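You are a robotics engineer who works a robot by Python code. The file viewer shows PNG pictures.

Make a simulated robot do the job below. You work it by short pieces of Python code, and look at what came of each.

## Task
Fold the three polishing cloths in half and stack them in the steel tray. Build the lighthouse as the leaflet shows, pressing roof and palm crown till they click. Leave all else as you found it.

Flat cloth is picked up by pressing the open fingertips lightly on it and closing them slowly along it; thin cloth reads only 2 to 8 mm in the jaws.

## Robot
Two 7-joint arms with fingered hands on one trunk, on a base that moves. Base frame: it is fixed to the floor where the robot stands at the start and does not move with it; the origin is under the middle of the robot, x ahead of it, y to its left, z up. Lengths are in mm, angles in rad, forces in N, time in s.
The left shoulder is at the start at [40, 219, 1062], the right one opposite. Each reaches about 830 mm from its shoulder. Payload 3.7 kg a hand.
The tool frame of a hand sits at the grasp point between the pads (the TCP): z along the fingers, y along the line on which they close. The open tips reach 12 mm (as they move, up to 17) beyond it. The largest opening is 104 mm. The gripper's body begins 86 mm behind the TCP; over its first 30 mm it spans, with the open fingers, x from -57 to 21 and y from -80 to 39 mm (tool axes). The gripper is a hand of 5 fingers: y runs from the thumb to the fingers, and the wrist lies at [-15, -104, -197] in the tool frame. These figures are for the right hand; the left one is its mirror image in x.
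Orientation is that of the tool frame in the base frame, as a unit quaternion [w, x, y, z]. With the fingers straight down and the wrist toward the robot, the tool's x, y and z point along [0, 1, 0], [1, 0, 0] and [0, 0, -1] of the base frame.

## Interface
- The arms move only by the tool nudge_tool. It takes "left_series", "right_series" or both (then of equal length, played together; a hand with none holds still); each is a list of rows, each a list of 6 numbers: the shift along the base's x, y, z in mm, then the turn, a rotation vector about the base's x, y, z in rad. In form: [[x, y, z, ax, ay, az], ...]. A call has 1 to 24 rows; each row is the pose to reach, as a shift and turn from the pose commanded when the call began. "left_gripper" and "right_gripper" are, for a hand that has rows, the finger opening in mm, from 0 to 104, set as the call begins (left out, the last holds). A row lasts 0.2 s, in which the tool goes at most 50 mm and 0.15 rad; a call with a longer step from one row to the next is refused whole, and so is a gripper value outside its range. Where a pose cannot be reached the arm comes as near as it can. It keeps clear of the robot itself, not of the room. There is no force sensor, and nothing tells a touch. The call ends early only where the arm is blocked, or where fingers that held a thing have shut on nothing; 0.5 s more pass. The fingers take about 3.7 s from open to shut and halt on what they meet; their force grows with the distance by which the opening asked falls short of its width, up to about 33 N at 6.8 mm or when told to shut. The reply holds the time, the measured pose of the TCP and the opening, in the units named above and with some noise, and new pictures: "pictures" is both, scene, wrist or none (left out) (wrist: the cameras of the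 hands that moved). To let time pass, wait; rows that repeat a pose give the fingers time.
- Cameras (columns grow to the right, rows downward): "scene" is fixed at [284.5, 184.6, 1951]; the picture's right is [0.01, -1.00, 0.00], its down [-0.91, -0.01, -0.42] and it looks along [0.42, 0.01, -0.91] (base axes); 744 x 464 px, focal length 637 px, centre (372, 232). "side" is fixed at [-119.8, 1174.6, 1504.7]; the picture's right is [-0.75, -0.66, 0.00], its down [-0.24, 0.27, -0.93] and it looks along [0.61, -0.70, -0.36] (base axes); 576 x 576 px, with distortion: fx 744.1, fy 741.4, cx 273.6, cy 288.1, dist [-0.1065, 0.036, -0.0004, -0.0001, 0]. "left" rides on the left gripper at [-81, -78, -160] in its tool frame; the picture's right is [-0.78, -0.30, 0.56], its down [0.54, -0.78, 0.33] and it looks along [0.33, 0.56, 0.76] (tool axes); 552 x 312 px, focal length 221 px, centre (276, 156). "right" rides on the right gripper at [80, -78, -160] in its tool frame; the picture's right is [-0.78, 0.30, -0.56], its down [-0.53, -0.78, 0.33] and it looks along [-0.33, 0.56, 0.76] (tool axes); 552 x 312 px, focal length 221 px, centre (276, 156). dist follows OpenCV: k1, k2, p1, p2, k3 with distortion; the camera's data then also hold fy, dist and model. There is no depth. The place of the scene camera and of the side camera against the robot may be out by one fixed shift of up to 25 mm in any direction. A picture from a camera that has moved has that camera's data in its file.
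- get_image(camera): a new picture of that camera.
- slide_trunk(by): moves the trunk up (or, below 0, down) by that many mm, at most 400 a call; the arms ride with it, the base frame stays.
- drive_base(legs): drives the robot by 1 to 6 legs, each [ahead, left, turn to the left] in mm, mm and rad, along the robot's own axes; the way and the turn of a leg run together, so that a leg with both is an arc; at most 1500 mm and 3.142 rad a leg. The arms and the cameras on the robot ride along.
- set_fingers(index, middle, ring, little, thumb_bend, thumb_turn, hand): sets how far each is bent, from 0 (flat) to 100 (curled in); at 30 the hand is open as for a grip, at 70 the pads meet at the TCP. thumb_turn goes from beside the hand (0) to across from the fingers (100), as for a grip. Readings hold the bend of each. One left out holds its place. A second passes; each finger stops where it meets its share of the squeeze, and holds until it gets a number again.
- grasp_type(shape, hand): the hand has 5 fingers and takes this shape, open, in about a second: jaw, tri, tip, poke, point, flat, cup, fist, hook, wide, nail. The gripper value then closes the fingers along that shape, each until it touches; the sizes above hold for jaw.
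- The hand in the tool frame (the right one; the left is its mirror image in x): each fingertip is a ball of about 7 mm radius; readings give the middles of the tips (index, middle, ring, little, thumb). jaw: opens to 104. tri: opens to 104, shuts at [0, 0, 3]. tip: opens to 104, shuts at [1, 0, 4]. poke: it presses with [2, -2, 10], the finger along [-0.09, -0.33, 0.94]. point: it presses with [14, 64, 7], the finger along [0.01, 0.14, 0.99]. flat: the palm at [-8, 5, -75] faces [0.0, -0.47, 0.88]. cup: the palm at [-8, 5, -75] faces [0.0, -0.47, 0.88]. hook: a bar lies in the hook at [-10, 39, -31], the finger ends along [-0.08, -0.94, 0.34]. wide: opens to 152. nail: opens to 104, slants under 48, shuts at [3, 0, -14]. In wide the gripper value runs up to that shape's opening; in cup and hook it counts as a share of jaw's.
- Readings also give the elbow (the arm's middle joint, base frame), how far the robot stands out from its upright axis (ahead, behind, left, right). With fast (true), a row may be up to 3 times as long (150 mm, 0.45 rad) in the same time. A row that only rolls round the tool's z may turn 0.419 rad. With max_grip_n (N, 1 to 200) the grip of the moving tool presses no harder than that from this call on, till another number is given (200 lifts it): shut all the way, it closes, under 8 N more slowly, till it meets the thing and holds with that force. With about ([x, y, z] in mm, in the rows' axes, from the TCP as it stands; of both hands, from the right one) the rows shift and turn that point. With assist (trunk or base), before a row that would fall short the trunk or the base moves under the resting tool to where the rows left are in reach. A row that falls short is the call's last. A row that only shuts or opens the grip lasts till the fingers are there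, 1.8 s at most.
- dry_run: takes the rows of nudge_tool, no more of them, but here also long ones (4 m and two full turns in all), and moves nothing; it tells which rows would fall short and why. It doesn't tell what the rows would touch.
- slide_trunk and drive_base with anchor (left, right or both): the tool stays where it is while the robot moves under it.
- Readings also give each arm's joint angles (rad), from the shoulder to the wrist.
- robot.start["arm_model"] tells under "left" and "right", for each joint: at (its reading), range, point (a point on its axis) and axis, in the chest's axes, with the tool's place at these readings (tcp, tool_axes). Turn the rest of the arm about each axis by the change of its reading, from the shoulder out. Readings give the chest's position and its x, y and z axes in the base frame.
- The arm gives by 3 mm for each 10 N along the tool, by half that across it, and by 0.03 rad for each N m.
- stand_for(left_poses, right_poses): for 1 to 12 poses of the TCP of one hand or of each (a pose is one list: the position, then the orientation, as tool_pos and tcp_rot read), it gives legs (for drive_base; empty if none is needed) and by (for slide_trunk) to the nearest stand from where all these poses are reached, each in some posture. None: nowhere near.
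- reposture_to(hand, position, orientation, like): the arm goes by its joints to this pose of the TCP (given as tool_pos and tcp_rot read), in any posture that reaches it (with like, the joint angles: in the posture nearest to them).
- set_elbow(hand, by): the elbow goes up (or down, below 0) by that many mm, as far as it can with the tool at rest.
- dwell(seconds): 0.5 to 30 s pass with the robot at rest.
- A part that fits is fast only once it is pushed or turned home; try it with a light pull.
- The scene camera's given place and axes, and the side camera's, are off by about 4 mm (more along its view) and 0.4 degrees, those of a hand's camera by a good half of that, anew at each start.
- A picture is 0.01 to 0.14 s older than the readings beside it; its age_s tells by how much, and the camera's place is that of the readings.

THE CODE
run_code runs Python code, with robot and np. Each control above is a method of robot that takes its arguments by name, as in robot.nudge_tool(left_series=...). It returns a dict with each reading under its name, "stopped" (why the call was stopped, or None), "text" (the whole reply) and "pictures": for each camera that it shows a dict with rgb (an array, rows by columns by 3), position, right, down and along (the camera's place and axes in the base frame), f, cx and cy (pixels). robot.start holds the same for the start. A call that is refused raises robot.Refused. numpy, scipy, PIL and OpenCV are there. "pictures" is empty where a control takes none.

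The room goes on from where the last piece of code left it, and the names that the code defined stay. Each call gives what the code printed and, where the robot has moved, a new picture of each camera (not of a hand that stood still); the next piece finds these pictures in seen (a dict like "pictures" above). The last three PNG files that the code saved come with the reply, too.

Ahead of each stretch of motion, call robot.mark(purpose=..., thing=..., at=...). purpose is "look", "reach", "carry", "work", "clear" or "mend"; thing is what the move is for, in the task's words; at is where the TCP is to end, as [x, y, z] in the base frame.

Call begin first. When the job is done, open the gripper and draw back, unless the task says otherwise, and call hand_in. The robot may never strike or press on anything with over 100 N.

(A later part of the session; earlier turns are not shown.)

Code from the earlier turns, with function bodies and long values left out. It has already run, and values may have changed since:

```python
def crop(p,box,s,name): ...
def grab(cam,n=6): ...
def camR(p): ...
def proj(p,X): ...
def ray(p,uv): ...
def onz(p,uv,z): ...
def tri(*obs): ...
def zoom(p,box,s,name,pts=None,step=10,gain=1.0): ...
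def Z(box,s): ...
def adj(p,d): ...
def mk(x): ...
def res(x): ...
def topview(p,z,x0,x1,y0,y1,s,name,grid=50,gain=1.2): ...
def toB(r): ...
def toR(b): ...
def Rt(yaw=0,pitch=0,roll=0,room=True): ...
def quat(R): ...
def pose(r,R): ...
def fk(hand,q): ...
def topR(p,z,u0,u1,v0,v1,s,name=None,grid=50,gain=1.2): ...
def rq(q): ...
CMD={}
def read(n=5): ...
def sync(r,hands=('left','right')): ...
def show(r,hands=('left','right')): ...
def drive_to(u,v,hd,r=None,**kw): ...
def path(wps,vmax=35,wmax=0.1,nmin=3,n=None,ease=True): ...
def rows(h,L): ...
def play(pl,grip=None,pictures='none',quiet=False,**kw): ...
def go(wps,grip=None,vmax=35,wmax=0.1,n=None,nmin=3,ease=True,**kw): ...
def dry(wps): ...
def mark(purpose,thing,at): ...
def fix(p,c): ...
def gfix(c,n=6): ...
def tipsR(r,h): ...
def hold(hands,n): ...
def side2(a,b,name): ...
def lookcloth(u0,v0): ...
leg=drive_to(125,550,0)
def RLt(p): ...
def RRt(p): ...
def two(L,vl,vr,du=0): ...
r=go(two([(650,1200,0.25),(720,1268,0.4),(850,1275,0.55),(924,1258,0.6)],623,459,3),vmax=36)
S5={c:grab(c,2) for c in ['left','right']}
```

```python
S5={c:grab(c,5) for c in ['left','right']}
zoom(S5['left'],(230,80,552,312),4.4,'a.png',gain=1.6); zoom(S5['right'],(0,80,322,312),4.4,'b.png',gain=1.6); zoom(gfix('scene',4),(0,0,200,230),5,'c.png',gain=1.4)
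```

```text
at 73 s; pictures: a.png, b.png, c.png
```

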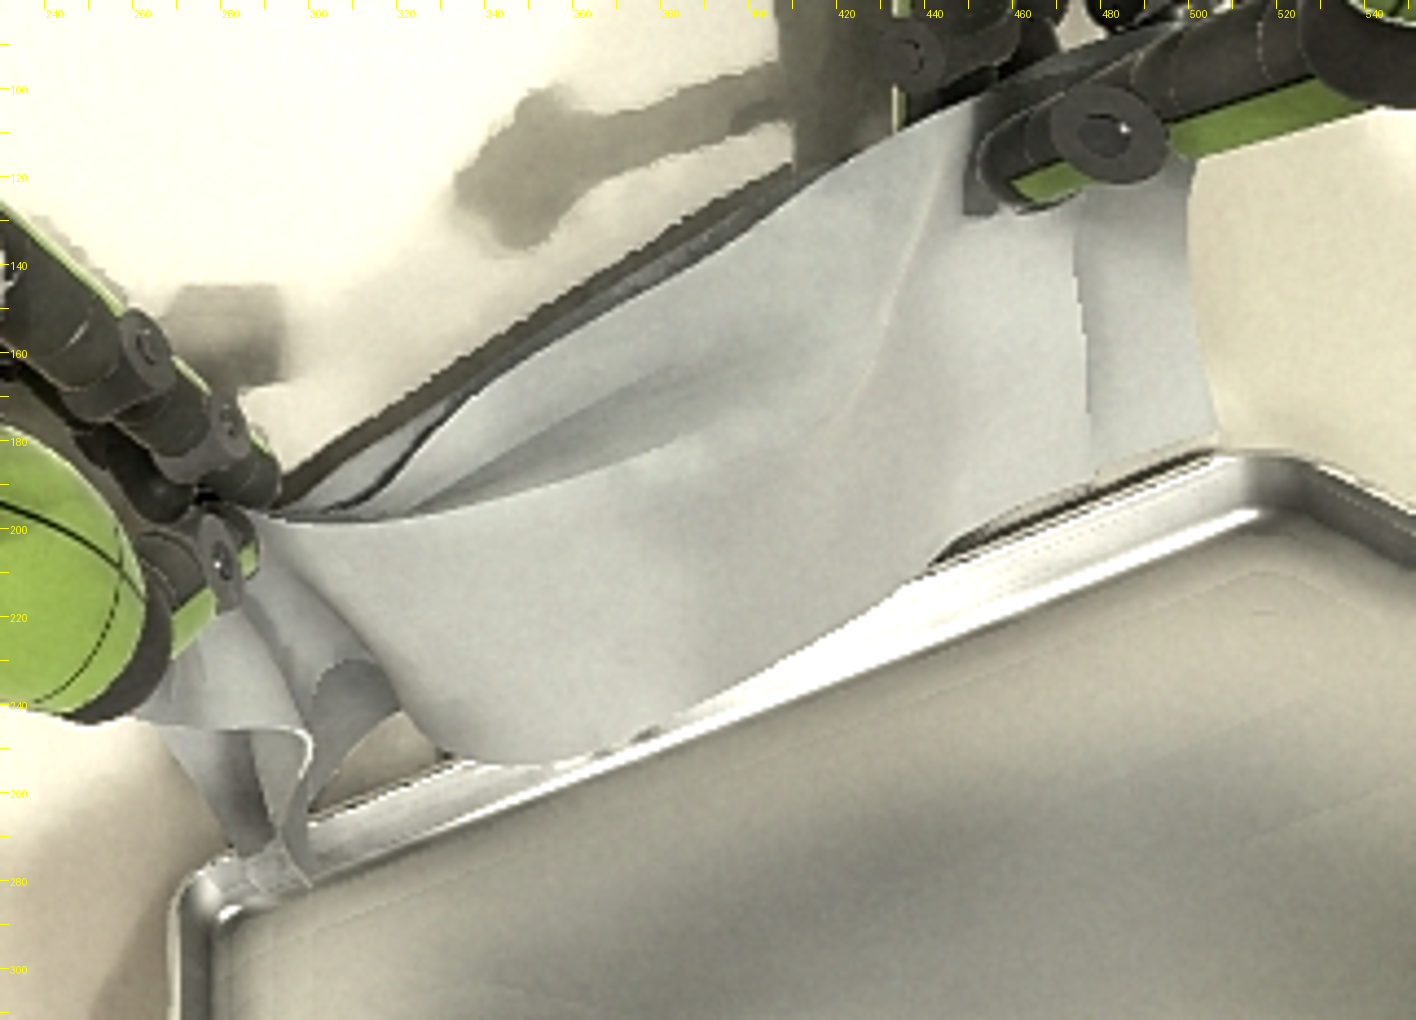

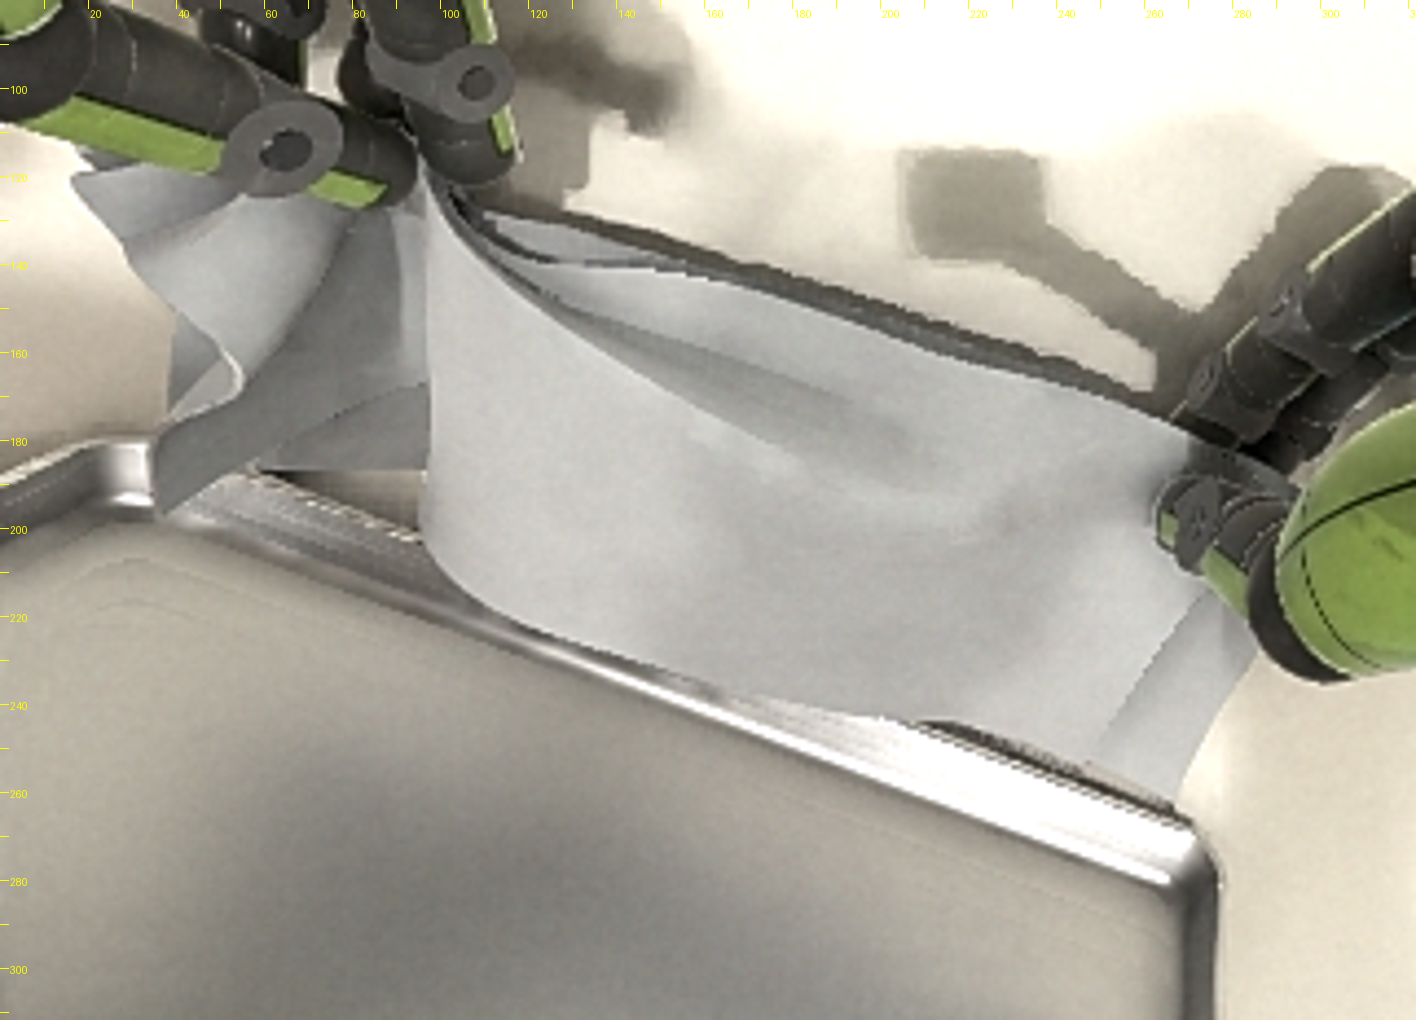

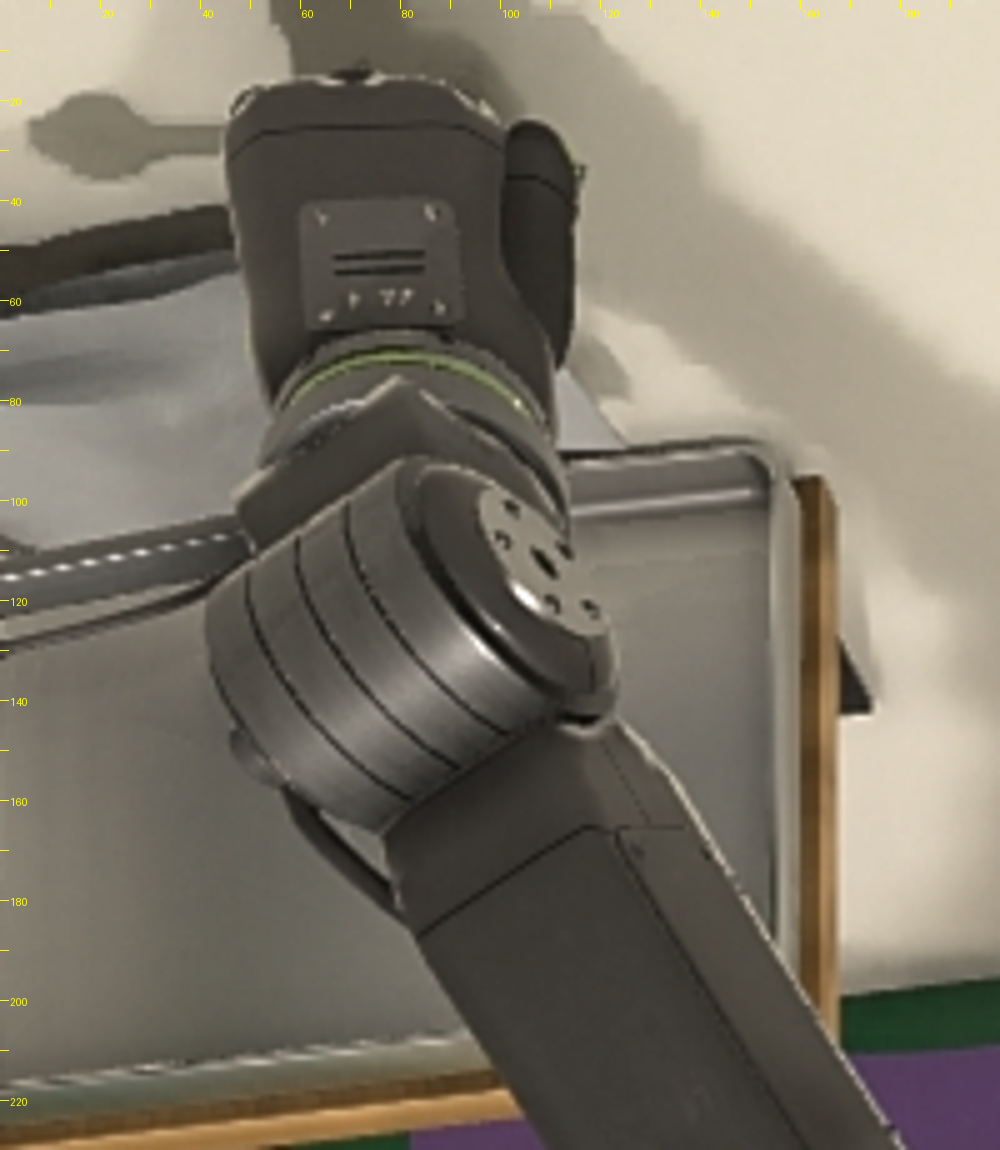

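```python
mark('carry','grey polishing cloth',[812,623,1125])
r=go(two([(900,1238,0.6),(878,1198,0.6),(845,1155,0.55),(822,1131,0.47),(811,1124,0.42)],623,459,3),vmax=22)
def looktray(z=1110,n=4):
    S={c:grab(c,n) for c in ['left','right']}
    side2(topR(S['left'],z,740,1000,380,720,2.2,gain=1.4),topR(S['right'],z,740,1000,380,720,2.2,gain=1.4),'a.png')
    topR(gfix('scene',n),z,740,1000,380,720,2.6,'b.png',gain=1.4)
    return S
S5=looktray()
```

```text
STOPPED time: 75.0
left_tool_pos: [758.1, 734.0, 1162.6]
left_tcp_rot: [0.26, 0.649, 0.703, 0.129]
left_width: 0.0
left_shape: jaw
left_bend: [72.0, 68.0, 71.0, 59.0, 71.0, 100.0]
left_fingertips: [[-6.1, -2.6, 2.5], [12.4, 9.0, 5.1], [28.7, 4.0, 1.7], [43.2, 22.9, -11.4], [5.0, 0.0, 0.9]]
left_joint angles: [1.183, 0.253, -0.721, 1.328, 0.349, -1.042, 0.735]
left_elbow: [337.9, 894.2, 1127.9]
right_tool_pos: [783.9, 571.2, 1162.6]
right_tcp_rot: [0.093, 0.606, 0.739, 0.278]
right_width: 1.5
right_shape: jaw
right_bend: [66.0, 67.0, 71.0, 71.0, 70.0, 100.0]
right_fingertips: [[6.2, 10.5, 5.0], [-10.5,
t 75.0 stopped stopped in row 8 (left hand): the held thing left the tool; the commanded pose is now the measured one base [45.3, 563.9, 0.136] chest [51.0, 565.5, 1230.7]
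left room [ 851.9  622.7 1162.6] err [40.9 -0.3 38.6] rot [-0.015 -0.134  0.032] w 0.0 elbow [ 458.  839. 1128.] q [1.183, 0.253, -0.721, 1.328, 0.349, -1.042, 0.735]
   bend [72.0, 68.0, 71.0, 59.0, 71.0, 100.0] tips [[-6.1, -2.6, 2.5], [12.4, 9.0, 5.1], [28.7, 4.0, 1.7], [43.2, 22.9, -11.4], [5.0, 0.0, 0.9]]
right room [ 855.   457.9 1162.6] err [41.  -1.1 38.6] rot [ 0.018 -0.14  -0.031] w 1.5 elbow [ 453.  214. 1181.] q [1.368, 0.443, -1.087, 1.333, -2.602, 0.901, -2.175]
   bend [66.0, 67.0, 71.0, 71.0, 70.0, 100.0] tips [[6.2, 10.5, 5.0], [-10.5, 10.2, 3.7], [-27.8, 2.7, 0.0], [-43.7, 5.1, -12.2], [1.5, -3.2, 1.2]]
at 75 s; pictures: scene, right, left, side, a.png, b.png
```

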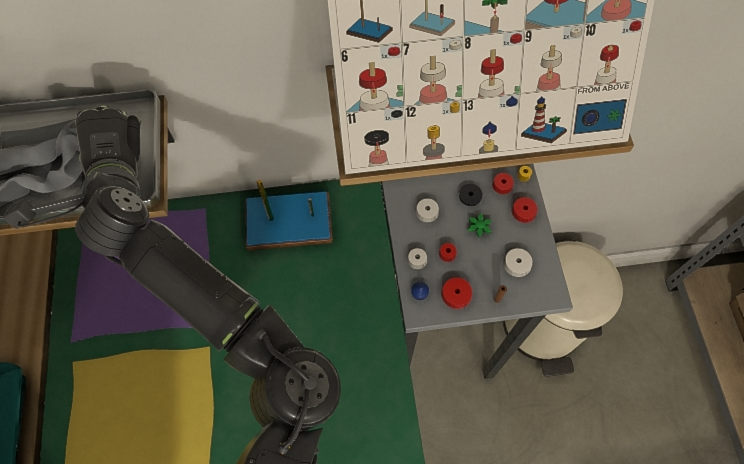

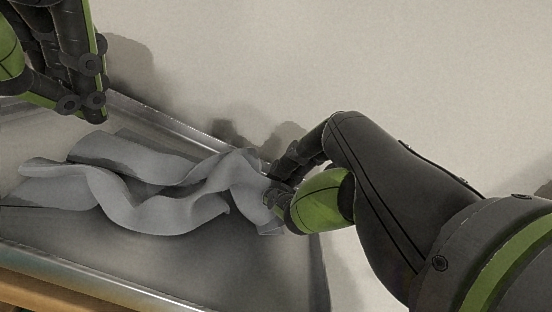

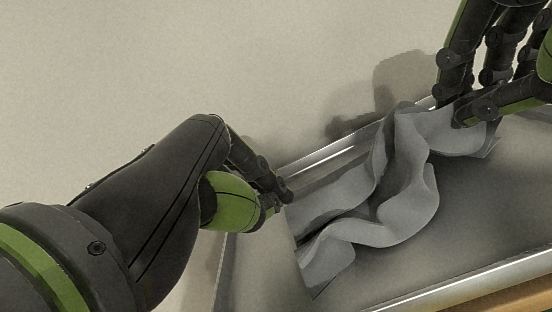

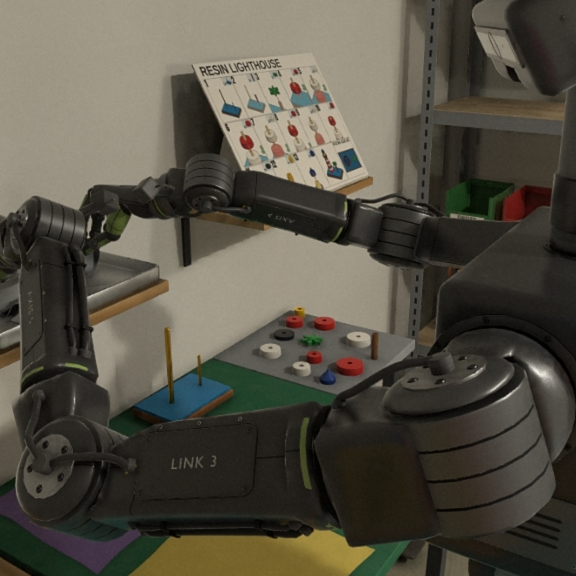

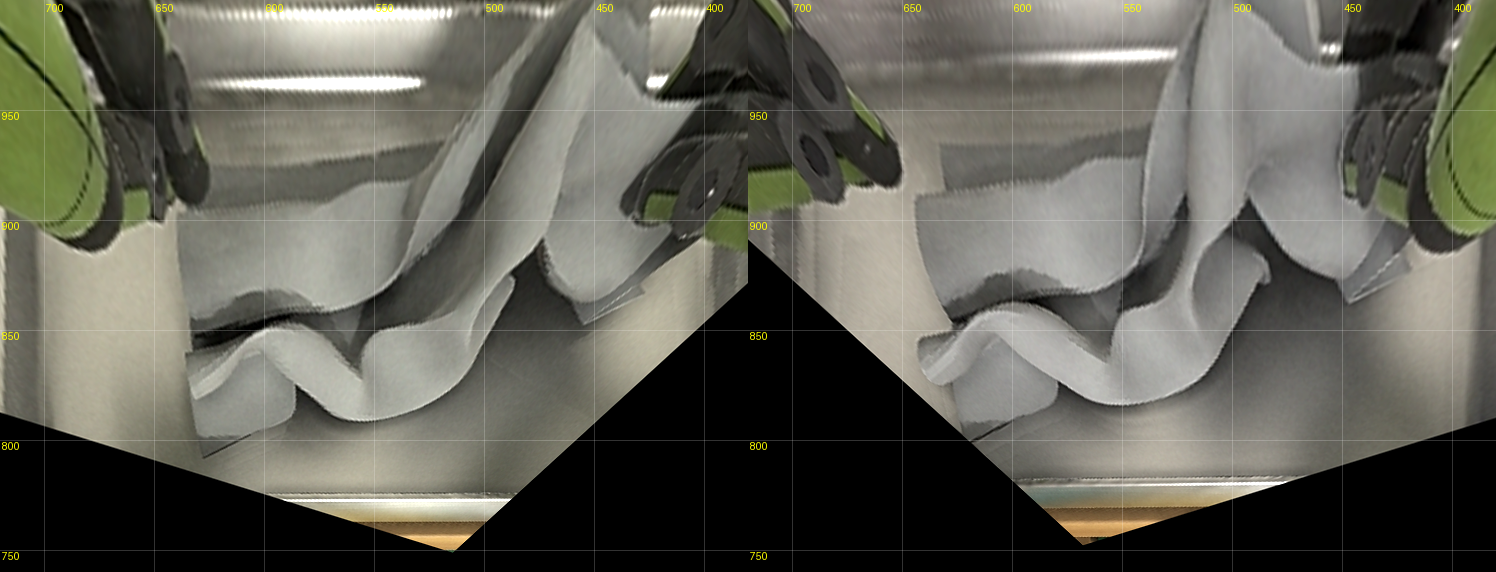

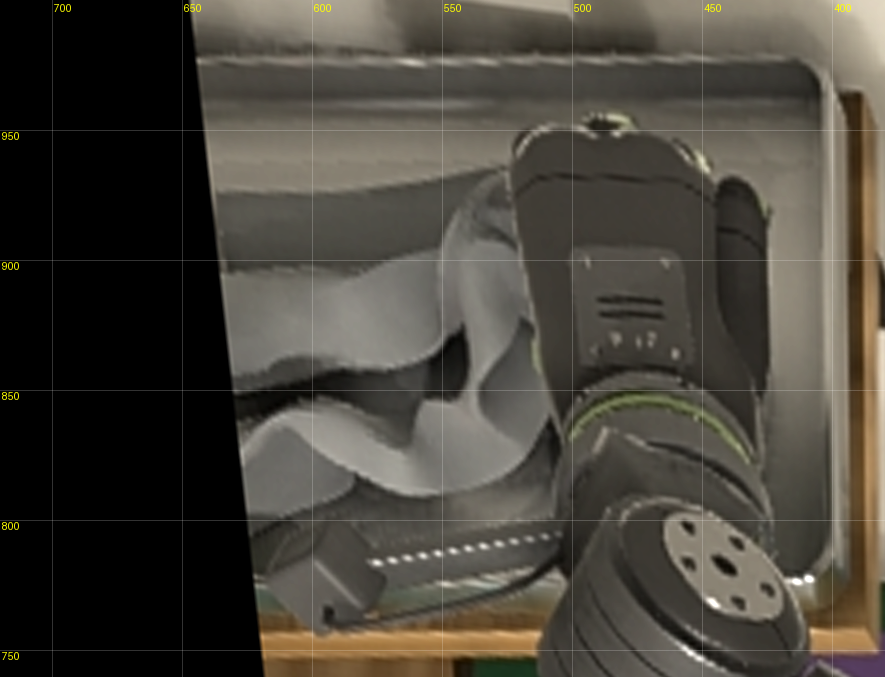

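```python
sync(r)
mark('mend','grey polishing cloth',[620,490,1290])
W={'left':[([800,670,1215],Rt(-0.1,0.4,-0.4)),([690,720,1200],Rt(-0.05,0.25,-0.8)),([620,720,1110],Rt(0,0.1,-1.2)),([600,680,1040],Rt(0,0,-1.45))],
   'right':[([850,475,1260],RRt(0.5)),([800,490,1350],RRt(0.45)),([690,490,1345],RRt(0.3)),([620,490,1290],RRt(0.15))]}
d=dry(W)
```

```text
every row is in reach
left fingertips at the last pose, as now bent (base frame): [[498.0, 753.0, 1046.0], [510.0, 754.0, 1028.0], [504.0, 759.0, 1012.0], [506.0, 774.0, 999.0], [500.0, 757.0, 1035.0]]
right fingertips at the last pose, as now bent (base frame): [[555.0, 580.0, 1288.0], [558.0, 564.0, 1286.0], [556.0, 545.0, 1285.0], [560.0, 528.0, 1294.0], [543.0, 571.0, 1289.0]]
at 75 s; pictures: scene, side
```

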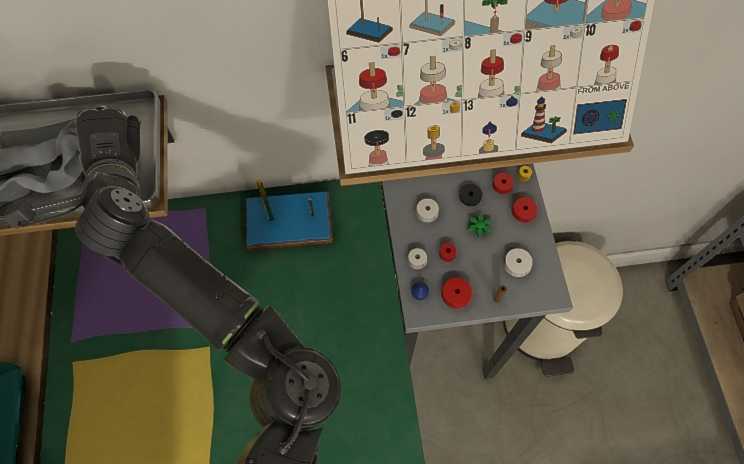

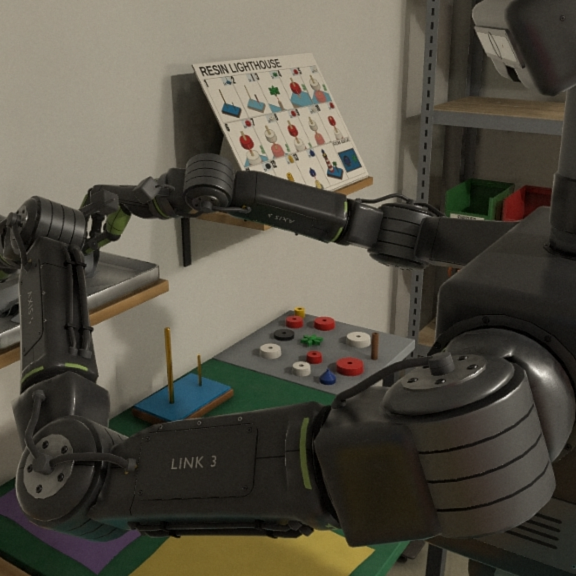

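```python
r=go(W,grip={'left':50,'right':None},vmax=38,wmax=0.11)
S5={c:grab(c,4) for c in ['left','right']}
zoom(S5['left'],(130,0,552,312),3.4,'a.png',gain=1.5); zoom(S5['right'],(100,60,400,312),4,'b.png',gain=1.5)
```

```text
t 79.7 stopped None base [45.4, 563.9, 0.136] chest [49.1, 566.2, 1230.8]
left room [ 600.1  680.5 1040.1] err [0.1 0.5 0.1] rot [0.003 0.    0.003] w 49.6 elbow [220. 888. 941.] q [0.124, 0.372, 0.061, 1.894, 1.51, -0.986, 0.548]
   bend [51.0, 50.0, 51.0, 51.0, 53.0, 100.0] tips [[-6.2, 31.2, 4.5], [11.5, 31.9, 4.2], [28.2, 32.8, 0.3], [43.1, 33.9, -12.2], [0.3, -33.3, 3.2]]
right room [ 618.9  490.3 1289.9] err [-1.1  0.3 -0.1] rot [-0.003 -0.001 -0.002] w 1.5 elbow [ 446.  199. 1283.] q [1.71, 0.492, -0.929, 1.798, -1.976, 1.747, -2.035]
   bend [66.0, 67.0, 71.0, 71.0, 70.0, 100.0] tips [[6.2, 10.5, 5.0], [-10.5, 10.2, 3.7], [-27.8, 2.7, 0.0], [-43.7, 5.1, -12.2], [1.4, -3.6, 1.4]]
at 82 s; pictures: scene, right, left, side, a.png, b.png
```

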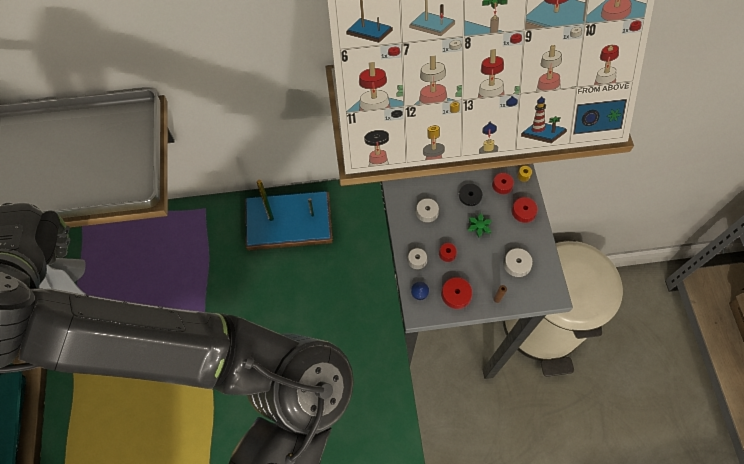

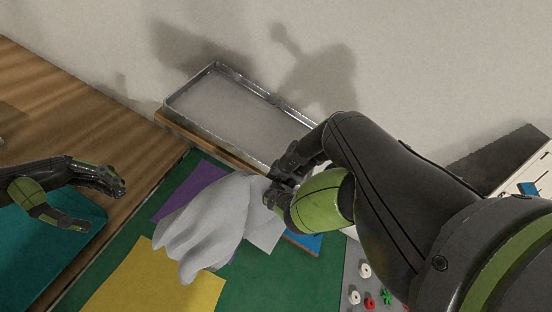

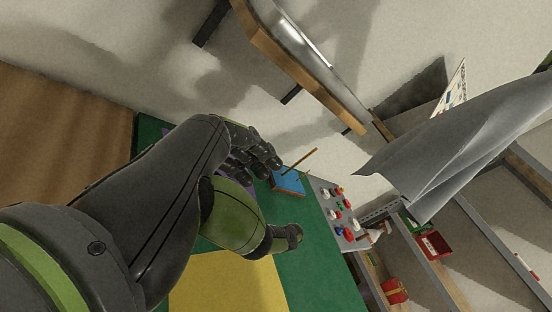

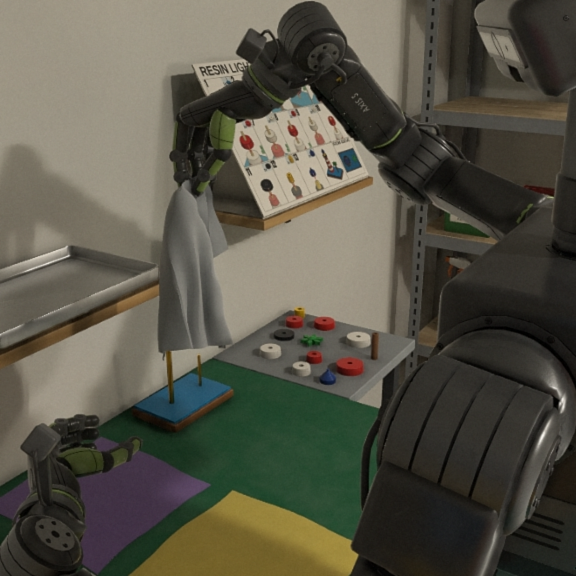

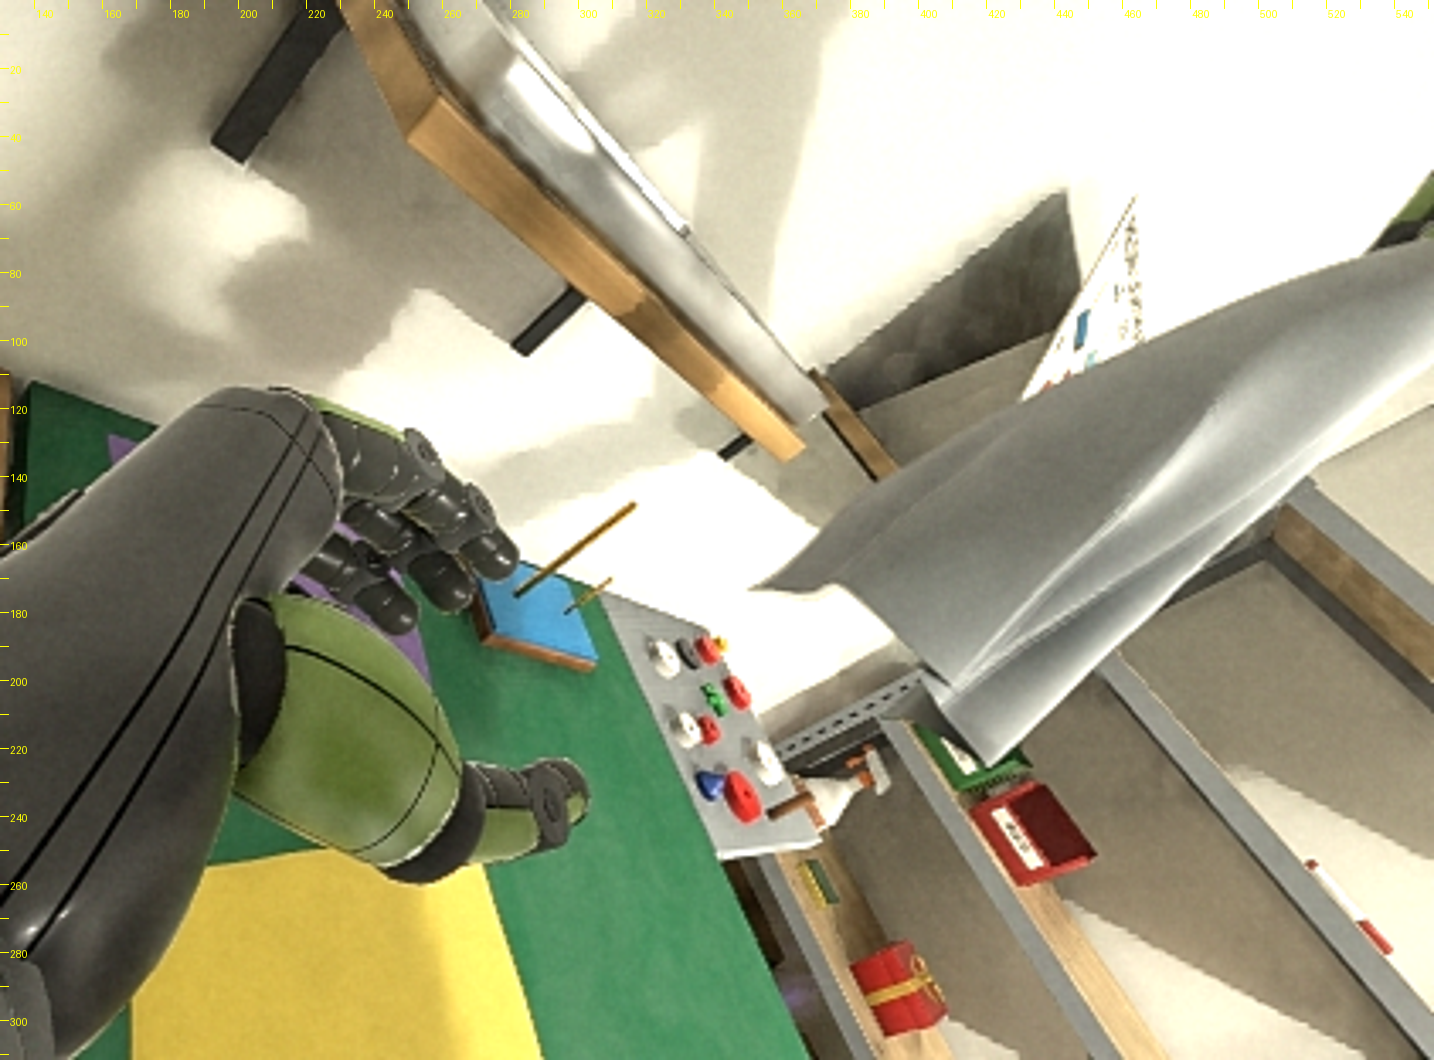

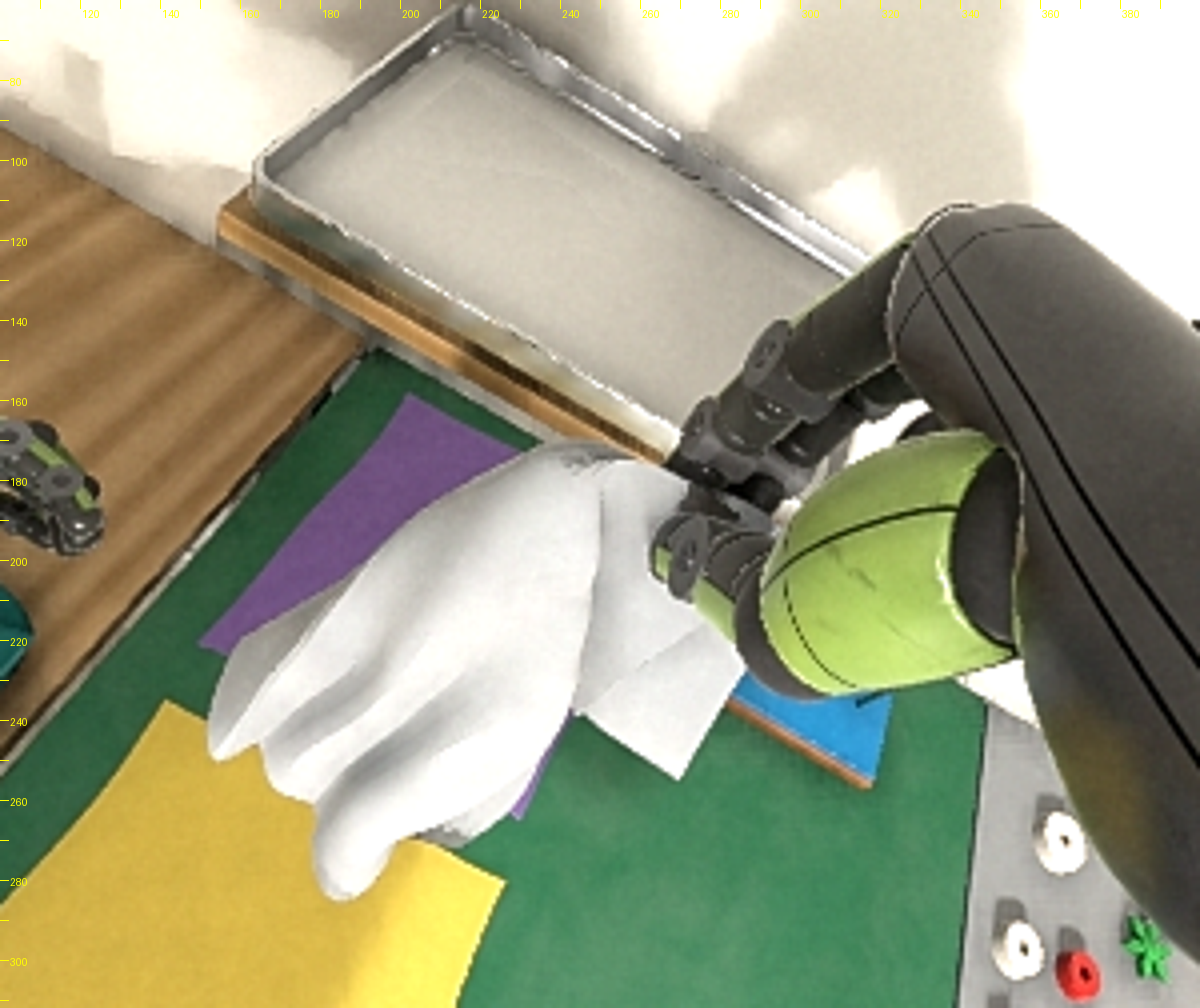

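```python
sdp=gfix('side',8); scp=gfix('scene',6)
zoom(sdp,(130,170,260,380),6,'a.png',gain=1.5)
S5={c:grab(c,8) for c in ['left','right']}
zoom(S5['left'],(330,120,470,250),9,'b.png',gain=1.6)
zoom(scp,(0,220,130,320),9,'c.png',gain=1.5)
```

```text
at 82 s; pictures: a.png, b.png, c.png
```

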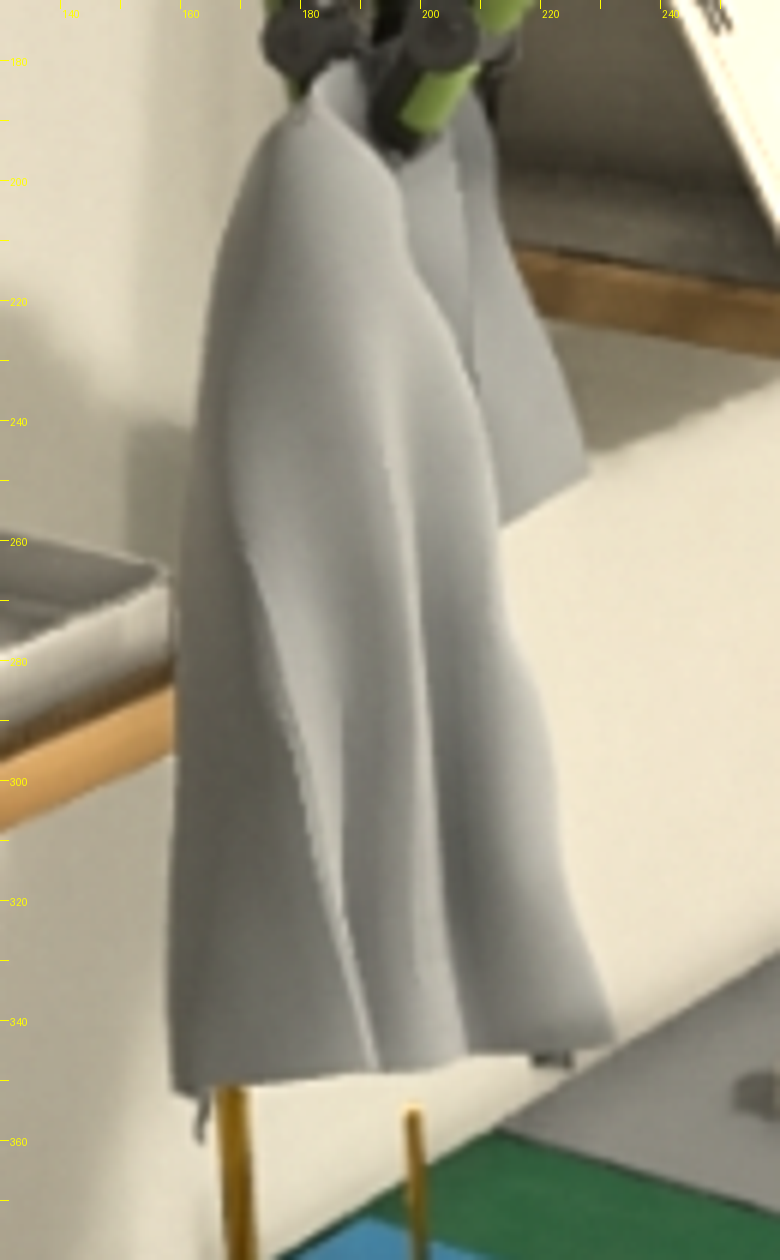

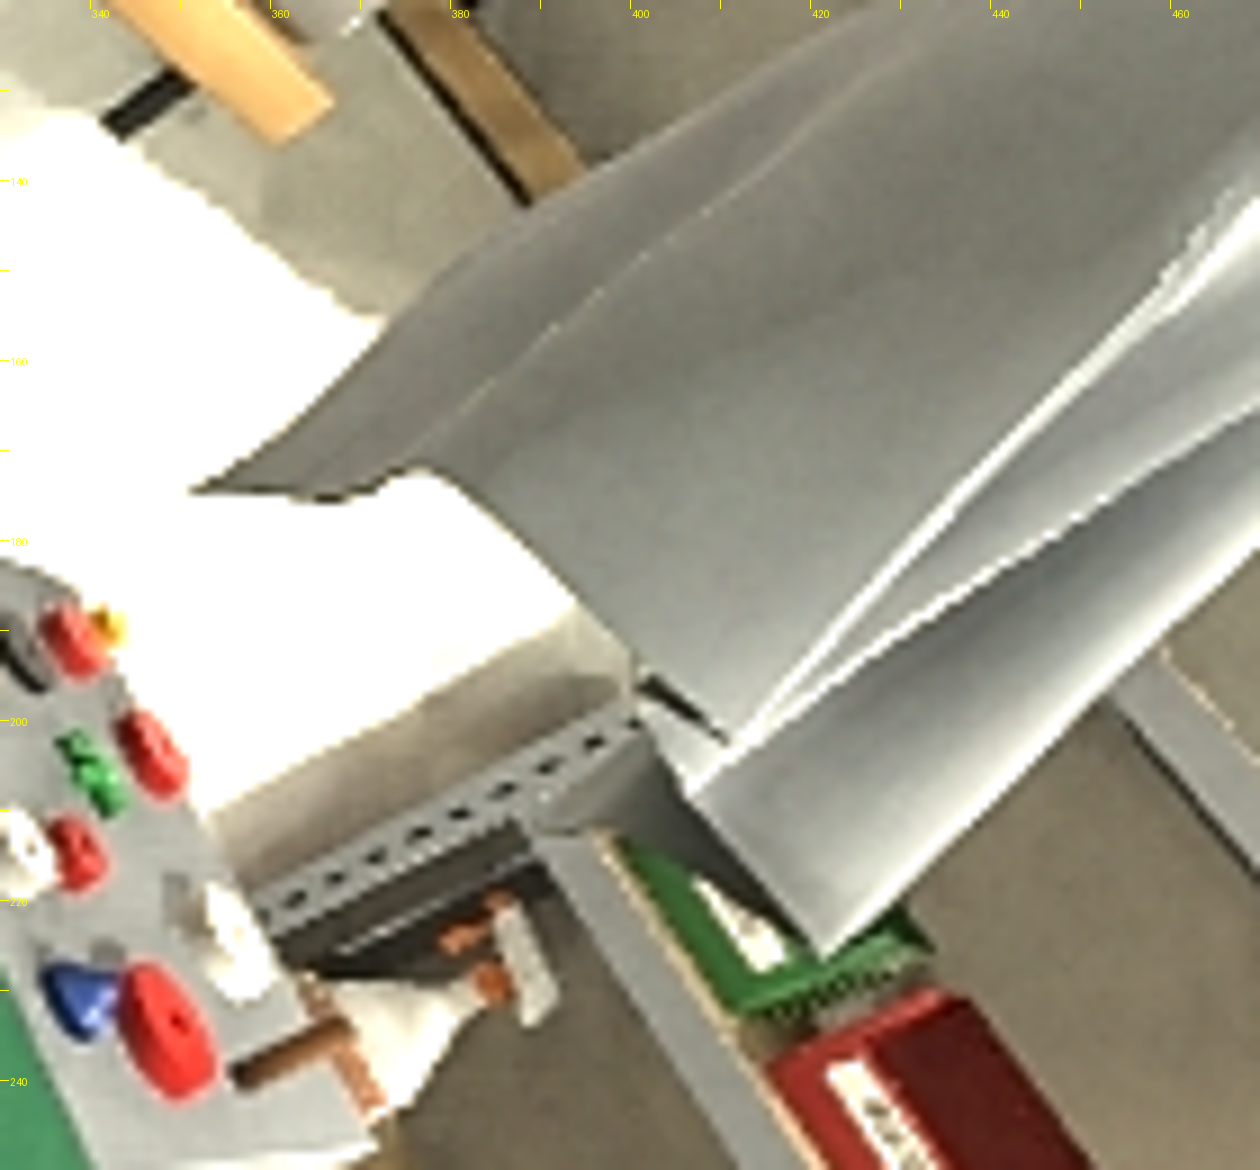

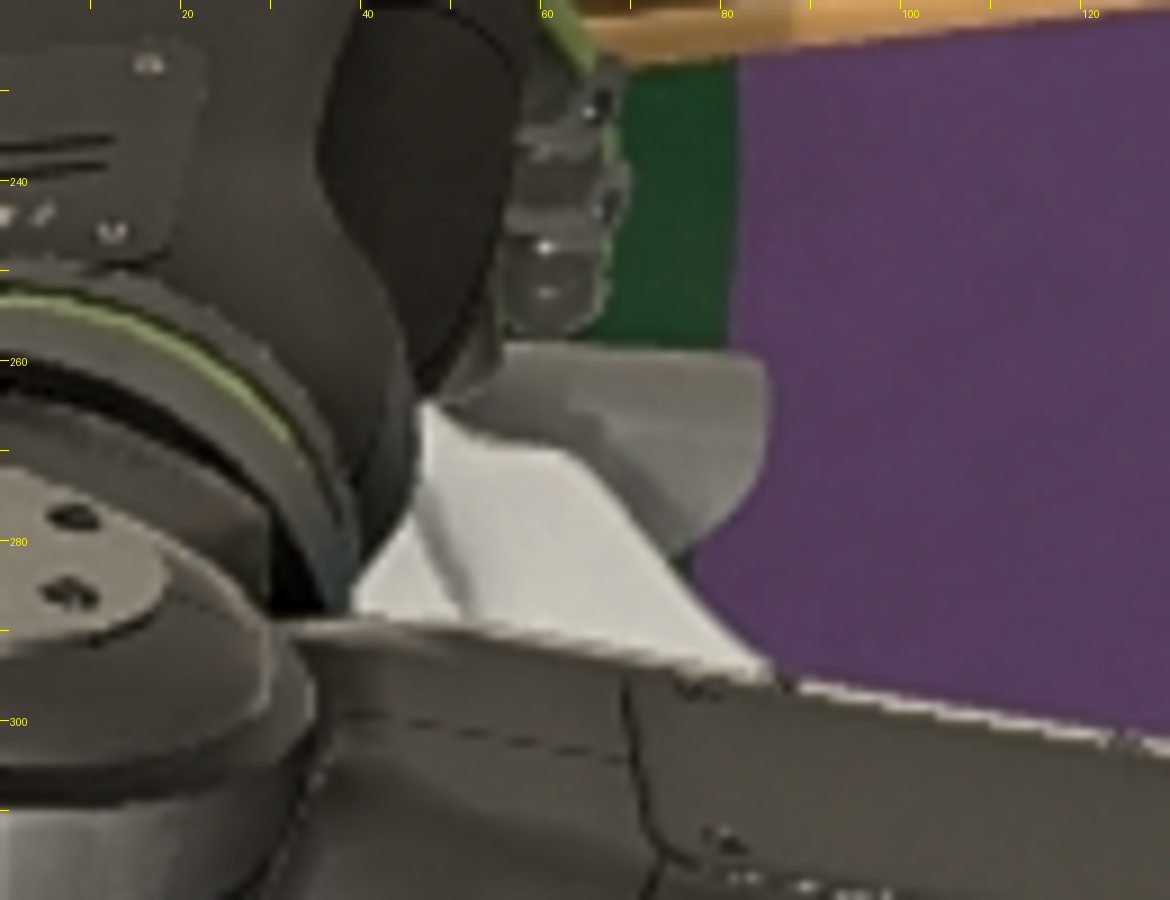

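```python
zl=Z((330,120),9); zd=Z((130,170),6); zr=Z((100,60),4)
L=dict(S5['left']); L['position']=L['position']+toB([3.5,0,0]); Rr=dict(S5['right']); Rr['position']=Rr['position']+toB([-6,0,0])
for n,a,b in [('FL',(190,490),(200,1140)),('fold1',(415,470),(175,1090)),('fold2',(730,745),(378,1068)),('fold3',(695,795),(467,1052)),('fold4',(822,955),(618,1040)),('NL',(520,825),(570,1065))]:
    X,e=tri((L,zl(*a)),(sdp,zd(*b))); print(n,toR(X).round(0),e,proj(Rr,X).round(0))
X,e=tri((Rr,zr(680,780)),(sdp,zd(592,470))); print('FR',toR(X).round(0),e)
```

```text
FL [ 643.  536. 1066.] [1.4, 1.4] [199. 223.]
fold1 [ 614.  574. 1101.] [1.4, 1.4] [169. 221.]
fold2 [ 572.  559. 1111.] [1.4, 1.4] [159. 251.]
fold3 [ 575.  527. 1101.] [1.0, 1.0] [182. 262.]
fold4 [ 554.  503. 1099.] [1.3, 1.3] [189. 287.]
NL [ 593.  469. 1069.] [0.2, 0.2] [220. 272.]
FR [ 602.  445. 1199.] [1.0, 1.0]
at 82 s; pictures: none, as the robot has not moved
```

```python
RG=Rt(0.68,0,-2.3); zt=toR(RG.apply([0,0,1])); print(zt,toR(RG.apply([0,1,0])))
G=np.array([634,543,1096.])
W={'left':[([597,630,1030],Rt(0.35,0,-1.9)),(G-55*zt,RG),(G,RG)]}
d=dry(W)
```

```text
[ 0.469 -0.58   0.666] [0.778 0.629 0.   ]
left hand would fall short: row 2, 3 (row 2: the arm would meet the robot's body; short by 28.0 mm and 0.227 rad; another posture of the arm reaches the last pose; with assist the robot looks for a place from which the rows are in reach)
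left fingertips at the last pose, as now bent (base frame): [[574.0, 649.0, 1103.0], [582.0, 641.0, 1090.0], [588.0, 636.0, 1075.0], [590.0, 637.0, 1056.0], [532.0, 600.0, 1098.0]]
at 82 s; pictures: scene, side
```

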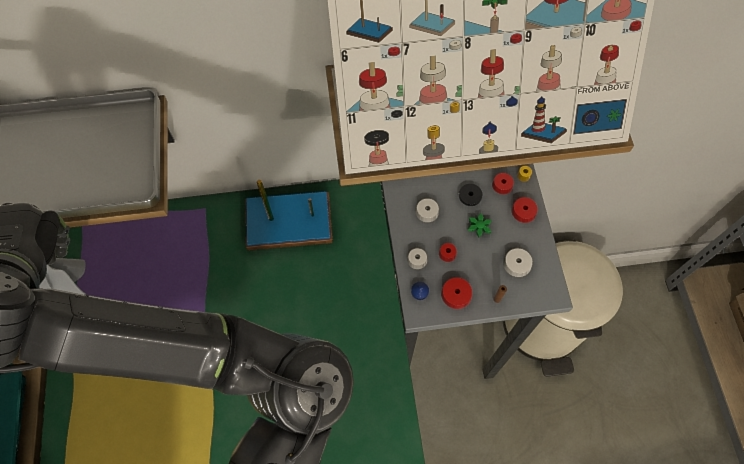

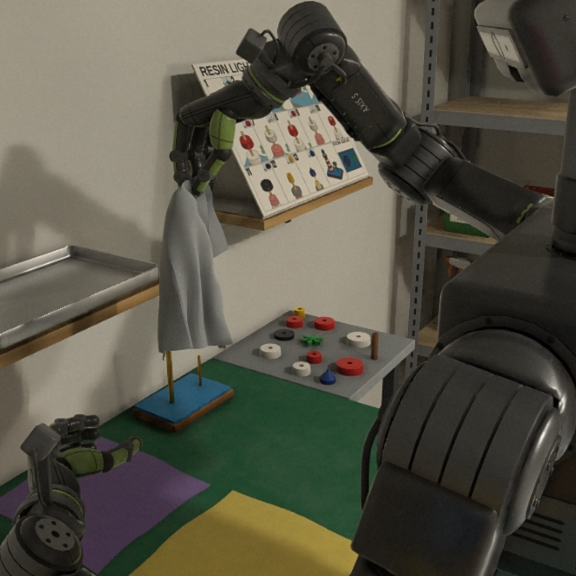

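```python
for yw,ro,dv,dz in [(0.35,-2.25,0,0),(0.35,-2.25,60,0),(0.2,-2.25,0,0),(0.35,-2.0,0,0),(0.45,-2.25,80,30)]:
    RG=Rt(yw,0,ro); zt=toR(RG.apply([0,0,1])); G=np.array([634,543+dv,1096.+dz])
    print(yw,ro,dv,dz); d=robot.dry_run(left_series=rows('left',[(toB(G-55*zt),RG),(toB(G),RG)])); print(d['text'][:170])
print([k for k in d])
```

```text
0.35 -2.25 0 0
every row is in reach
left fingertips at the last pose, as now bent (base frame): [[581.0, 641.0, 1103.0], [586.0, 631.0, 1090.0], [589.0, 625.0, 1074.0], [591.0, 626.0, 
0.35 -2.25 60 0
every row is in reach
left fingertips at the last pose, as now bent (base frame): [[572.0, 700.0, 1103.0], [577.0, 691.0, 1090.0], [581.0, 684.0, 1074.0], [583.0, 685.0, 
0.2 -2.25 0 0
every row is in reach
left fingertips at the last pose, as now bent (base frame): [[583.0, 636.0, 1103.0], [586.0, 626.0, 1090.0], [589.0, 619.0, 1074.0], [591.0, 620.0, 
0.35 -2.0 0 0
every row is in reach
left fingertips at the last pose, as now bent (base frame): [[582.0, 639.0, 1103.0], [585.0, 633.0, 1087.0], [586.0, 630.0, 1070.0], [586.0, 635.0, 
0.45 -2.25 80 30
every row is in reach
left fingertips at the last pose, as now bent (base frame): [[568.0, 723.0, 1133.0], [574.0, 714.0, 1120.0], [578.0, 707.0, 1104.0], [580.0, 709.0, 
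['stopped', 'text', 'every row is in reach', 'left fingertips at the last pose, as now bent (base frame)', 'pictures']
at 82 s; pictures: scene, side
```

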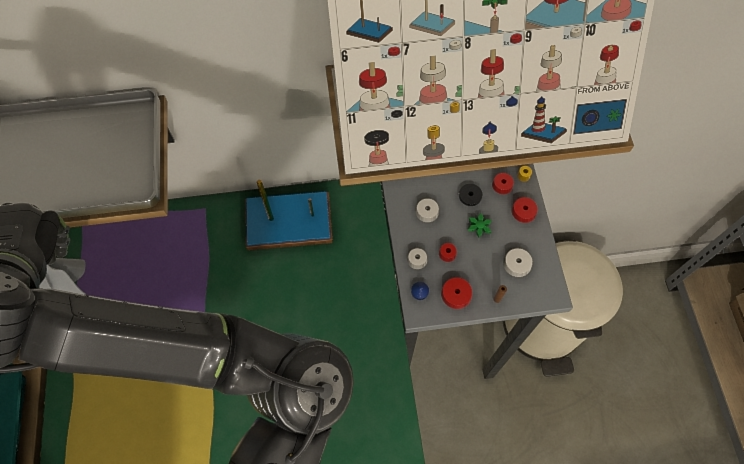

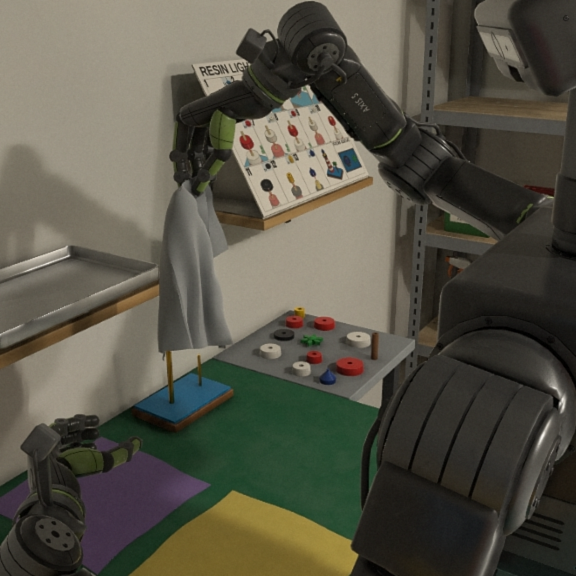

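```python
RG=Rt(0.38,0,-2.25); zt=toR(RG.apply([0,0,1])); G=np.array([634,544,1096.])
mark('mend','grey polishing cloth',G)
r=go({'left':[([608,630,1040],Rt(0.22,0,-1.95)),(G-50*zt,RG),(G,RG)]},vmax=25,wmax=0.11)
S5={c:grab(c,5) for c in ['left']}; sdp=gfix('side',5)
zoom(S5['left'],(200,100,420,290),6,'a.png',gain=1.6); zoom(sdp,(100,270,260,430),7,'b.png',gain=1.6)
```

```text
t 87.6 stopped None base [45.4, 563.9, 0.136] chest [49.1, 564.8, 1231.0]
left room [ 633.9  544.7 1095.7] err [-0.1  0.7 -0.3] rot [0.002 0.006 0.005] w 49.6 elbow [204. 730. 919.] q [0.066, -0.117, -0.316, 1.686, 2.747, -0.325, -0.775]
   bend [51.0, 50.0, 51.0, 51.0, 53.0, 100.0] tips [[-6.2, 31.2, 4.5], [11.5, 31.9, 4.2], [28.2, 32.8, 0.3], [43.1, 33.9, -12.2], [0.3, -33.3, 3.2]]
at 88 s; pictures: scene, left, side, a.png, b.png
```

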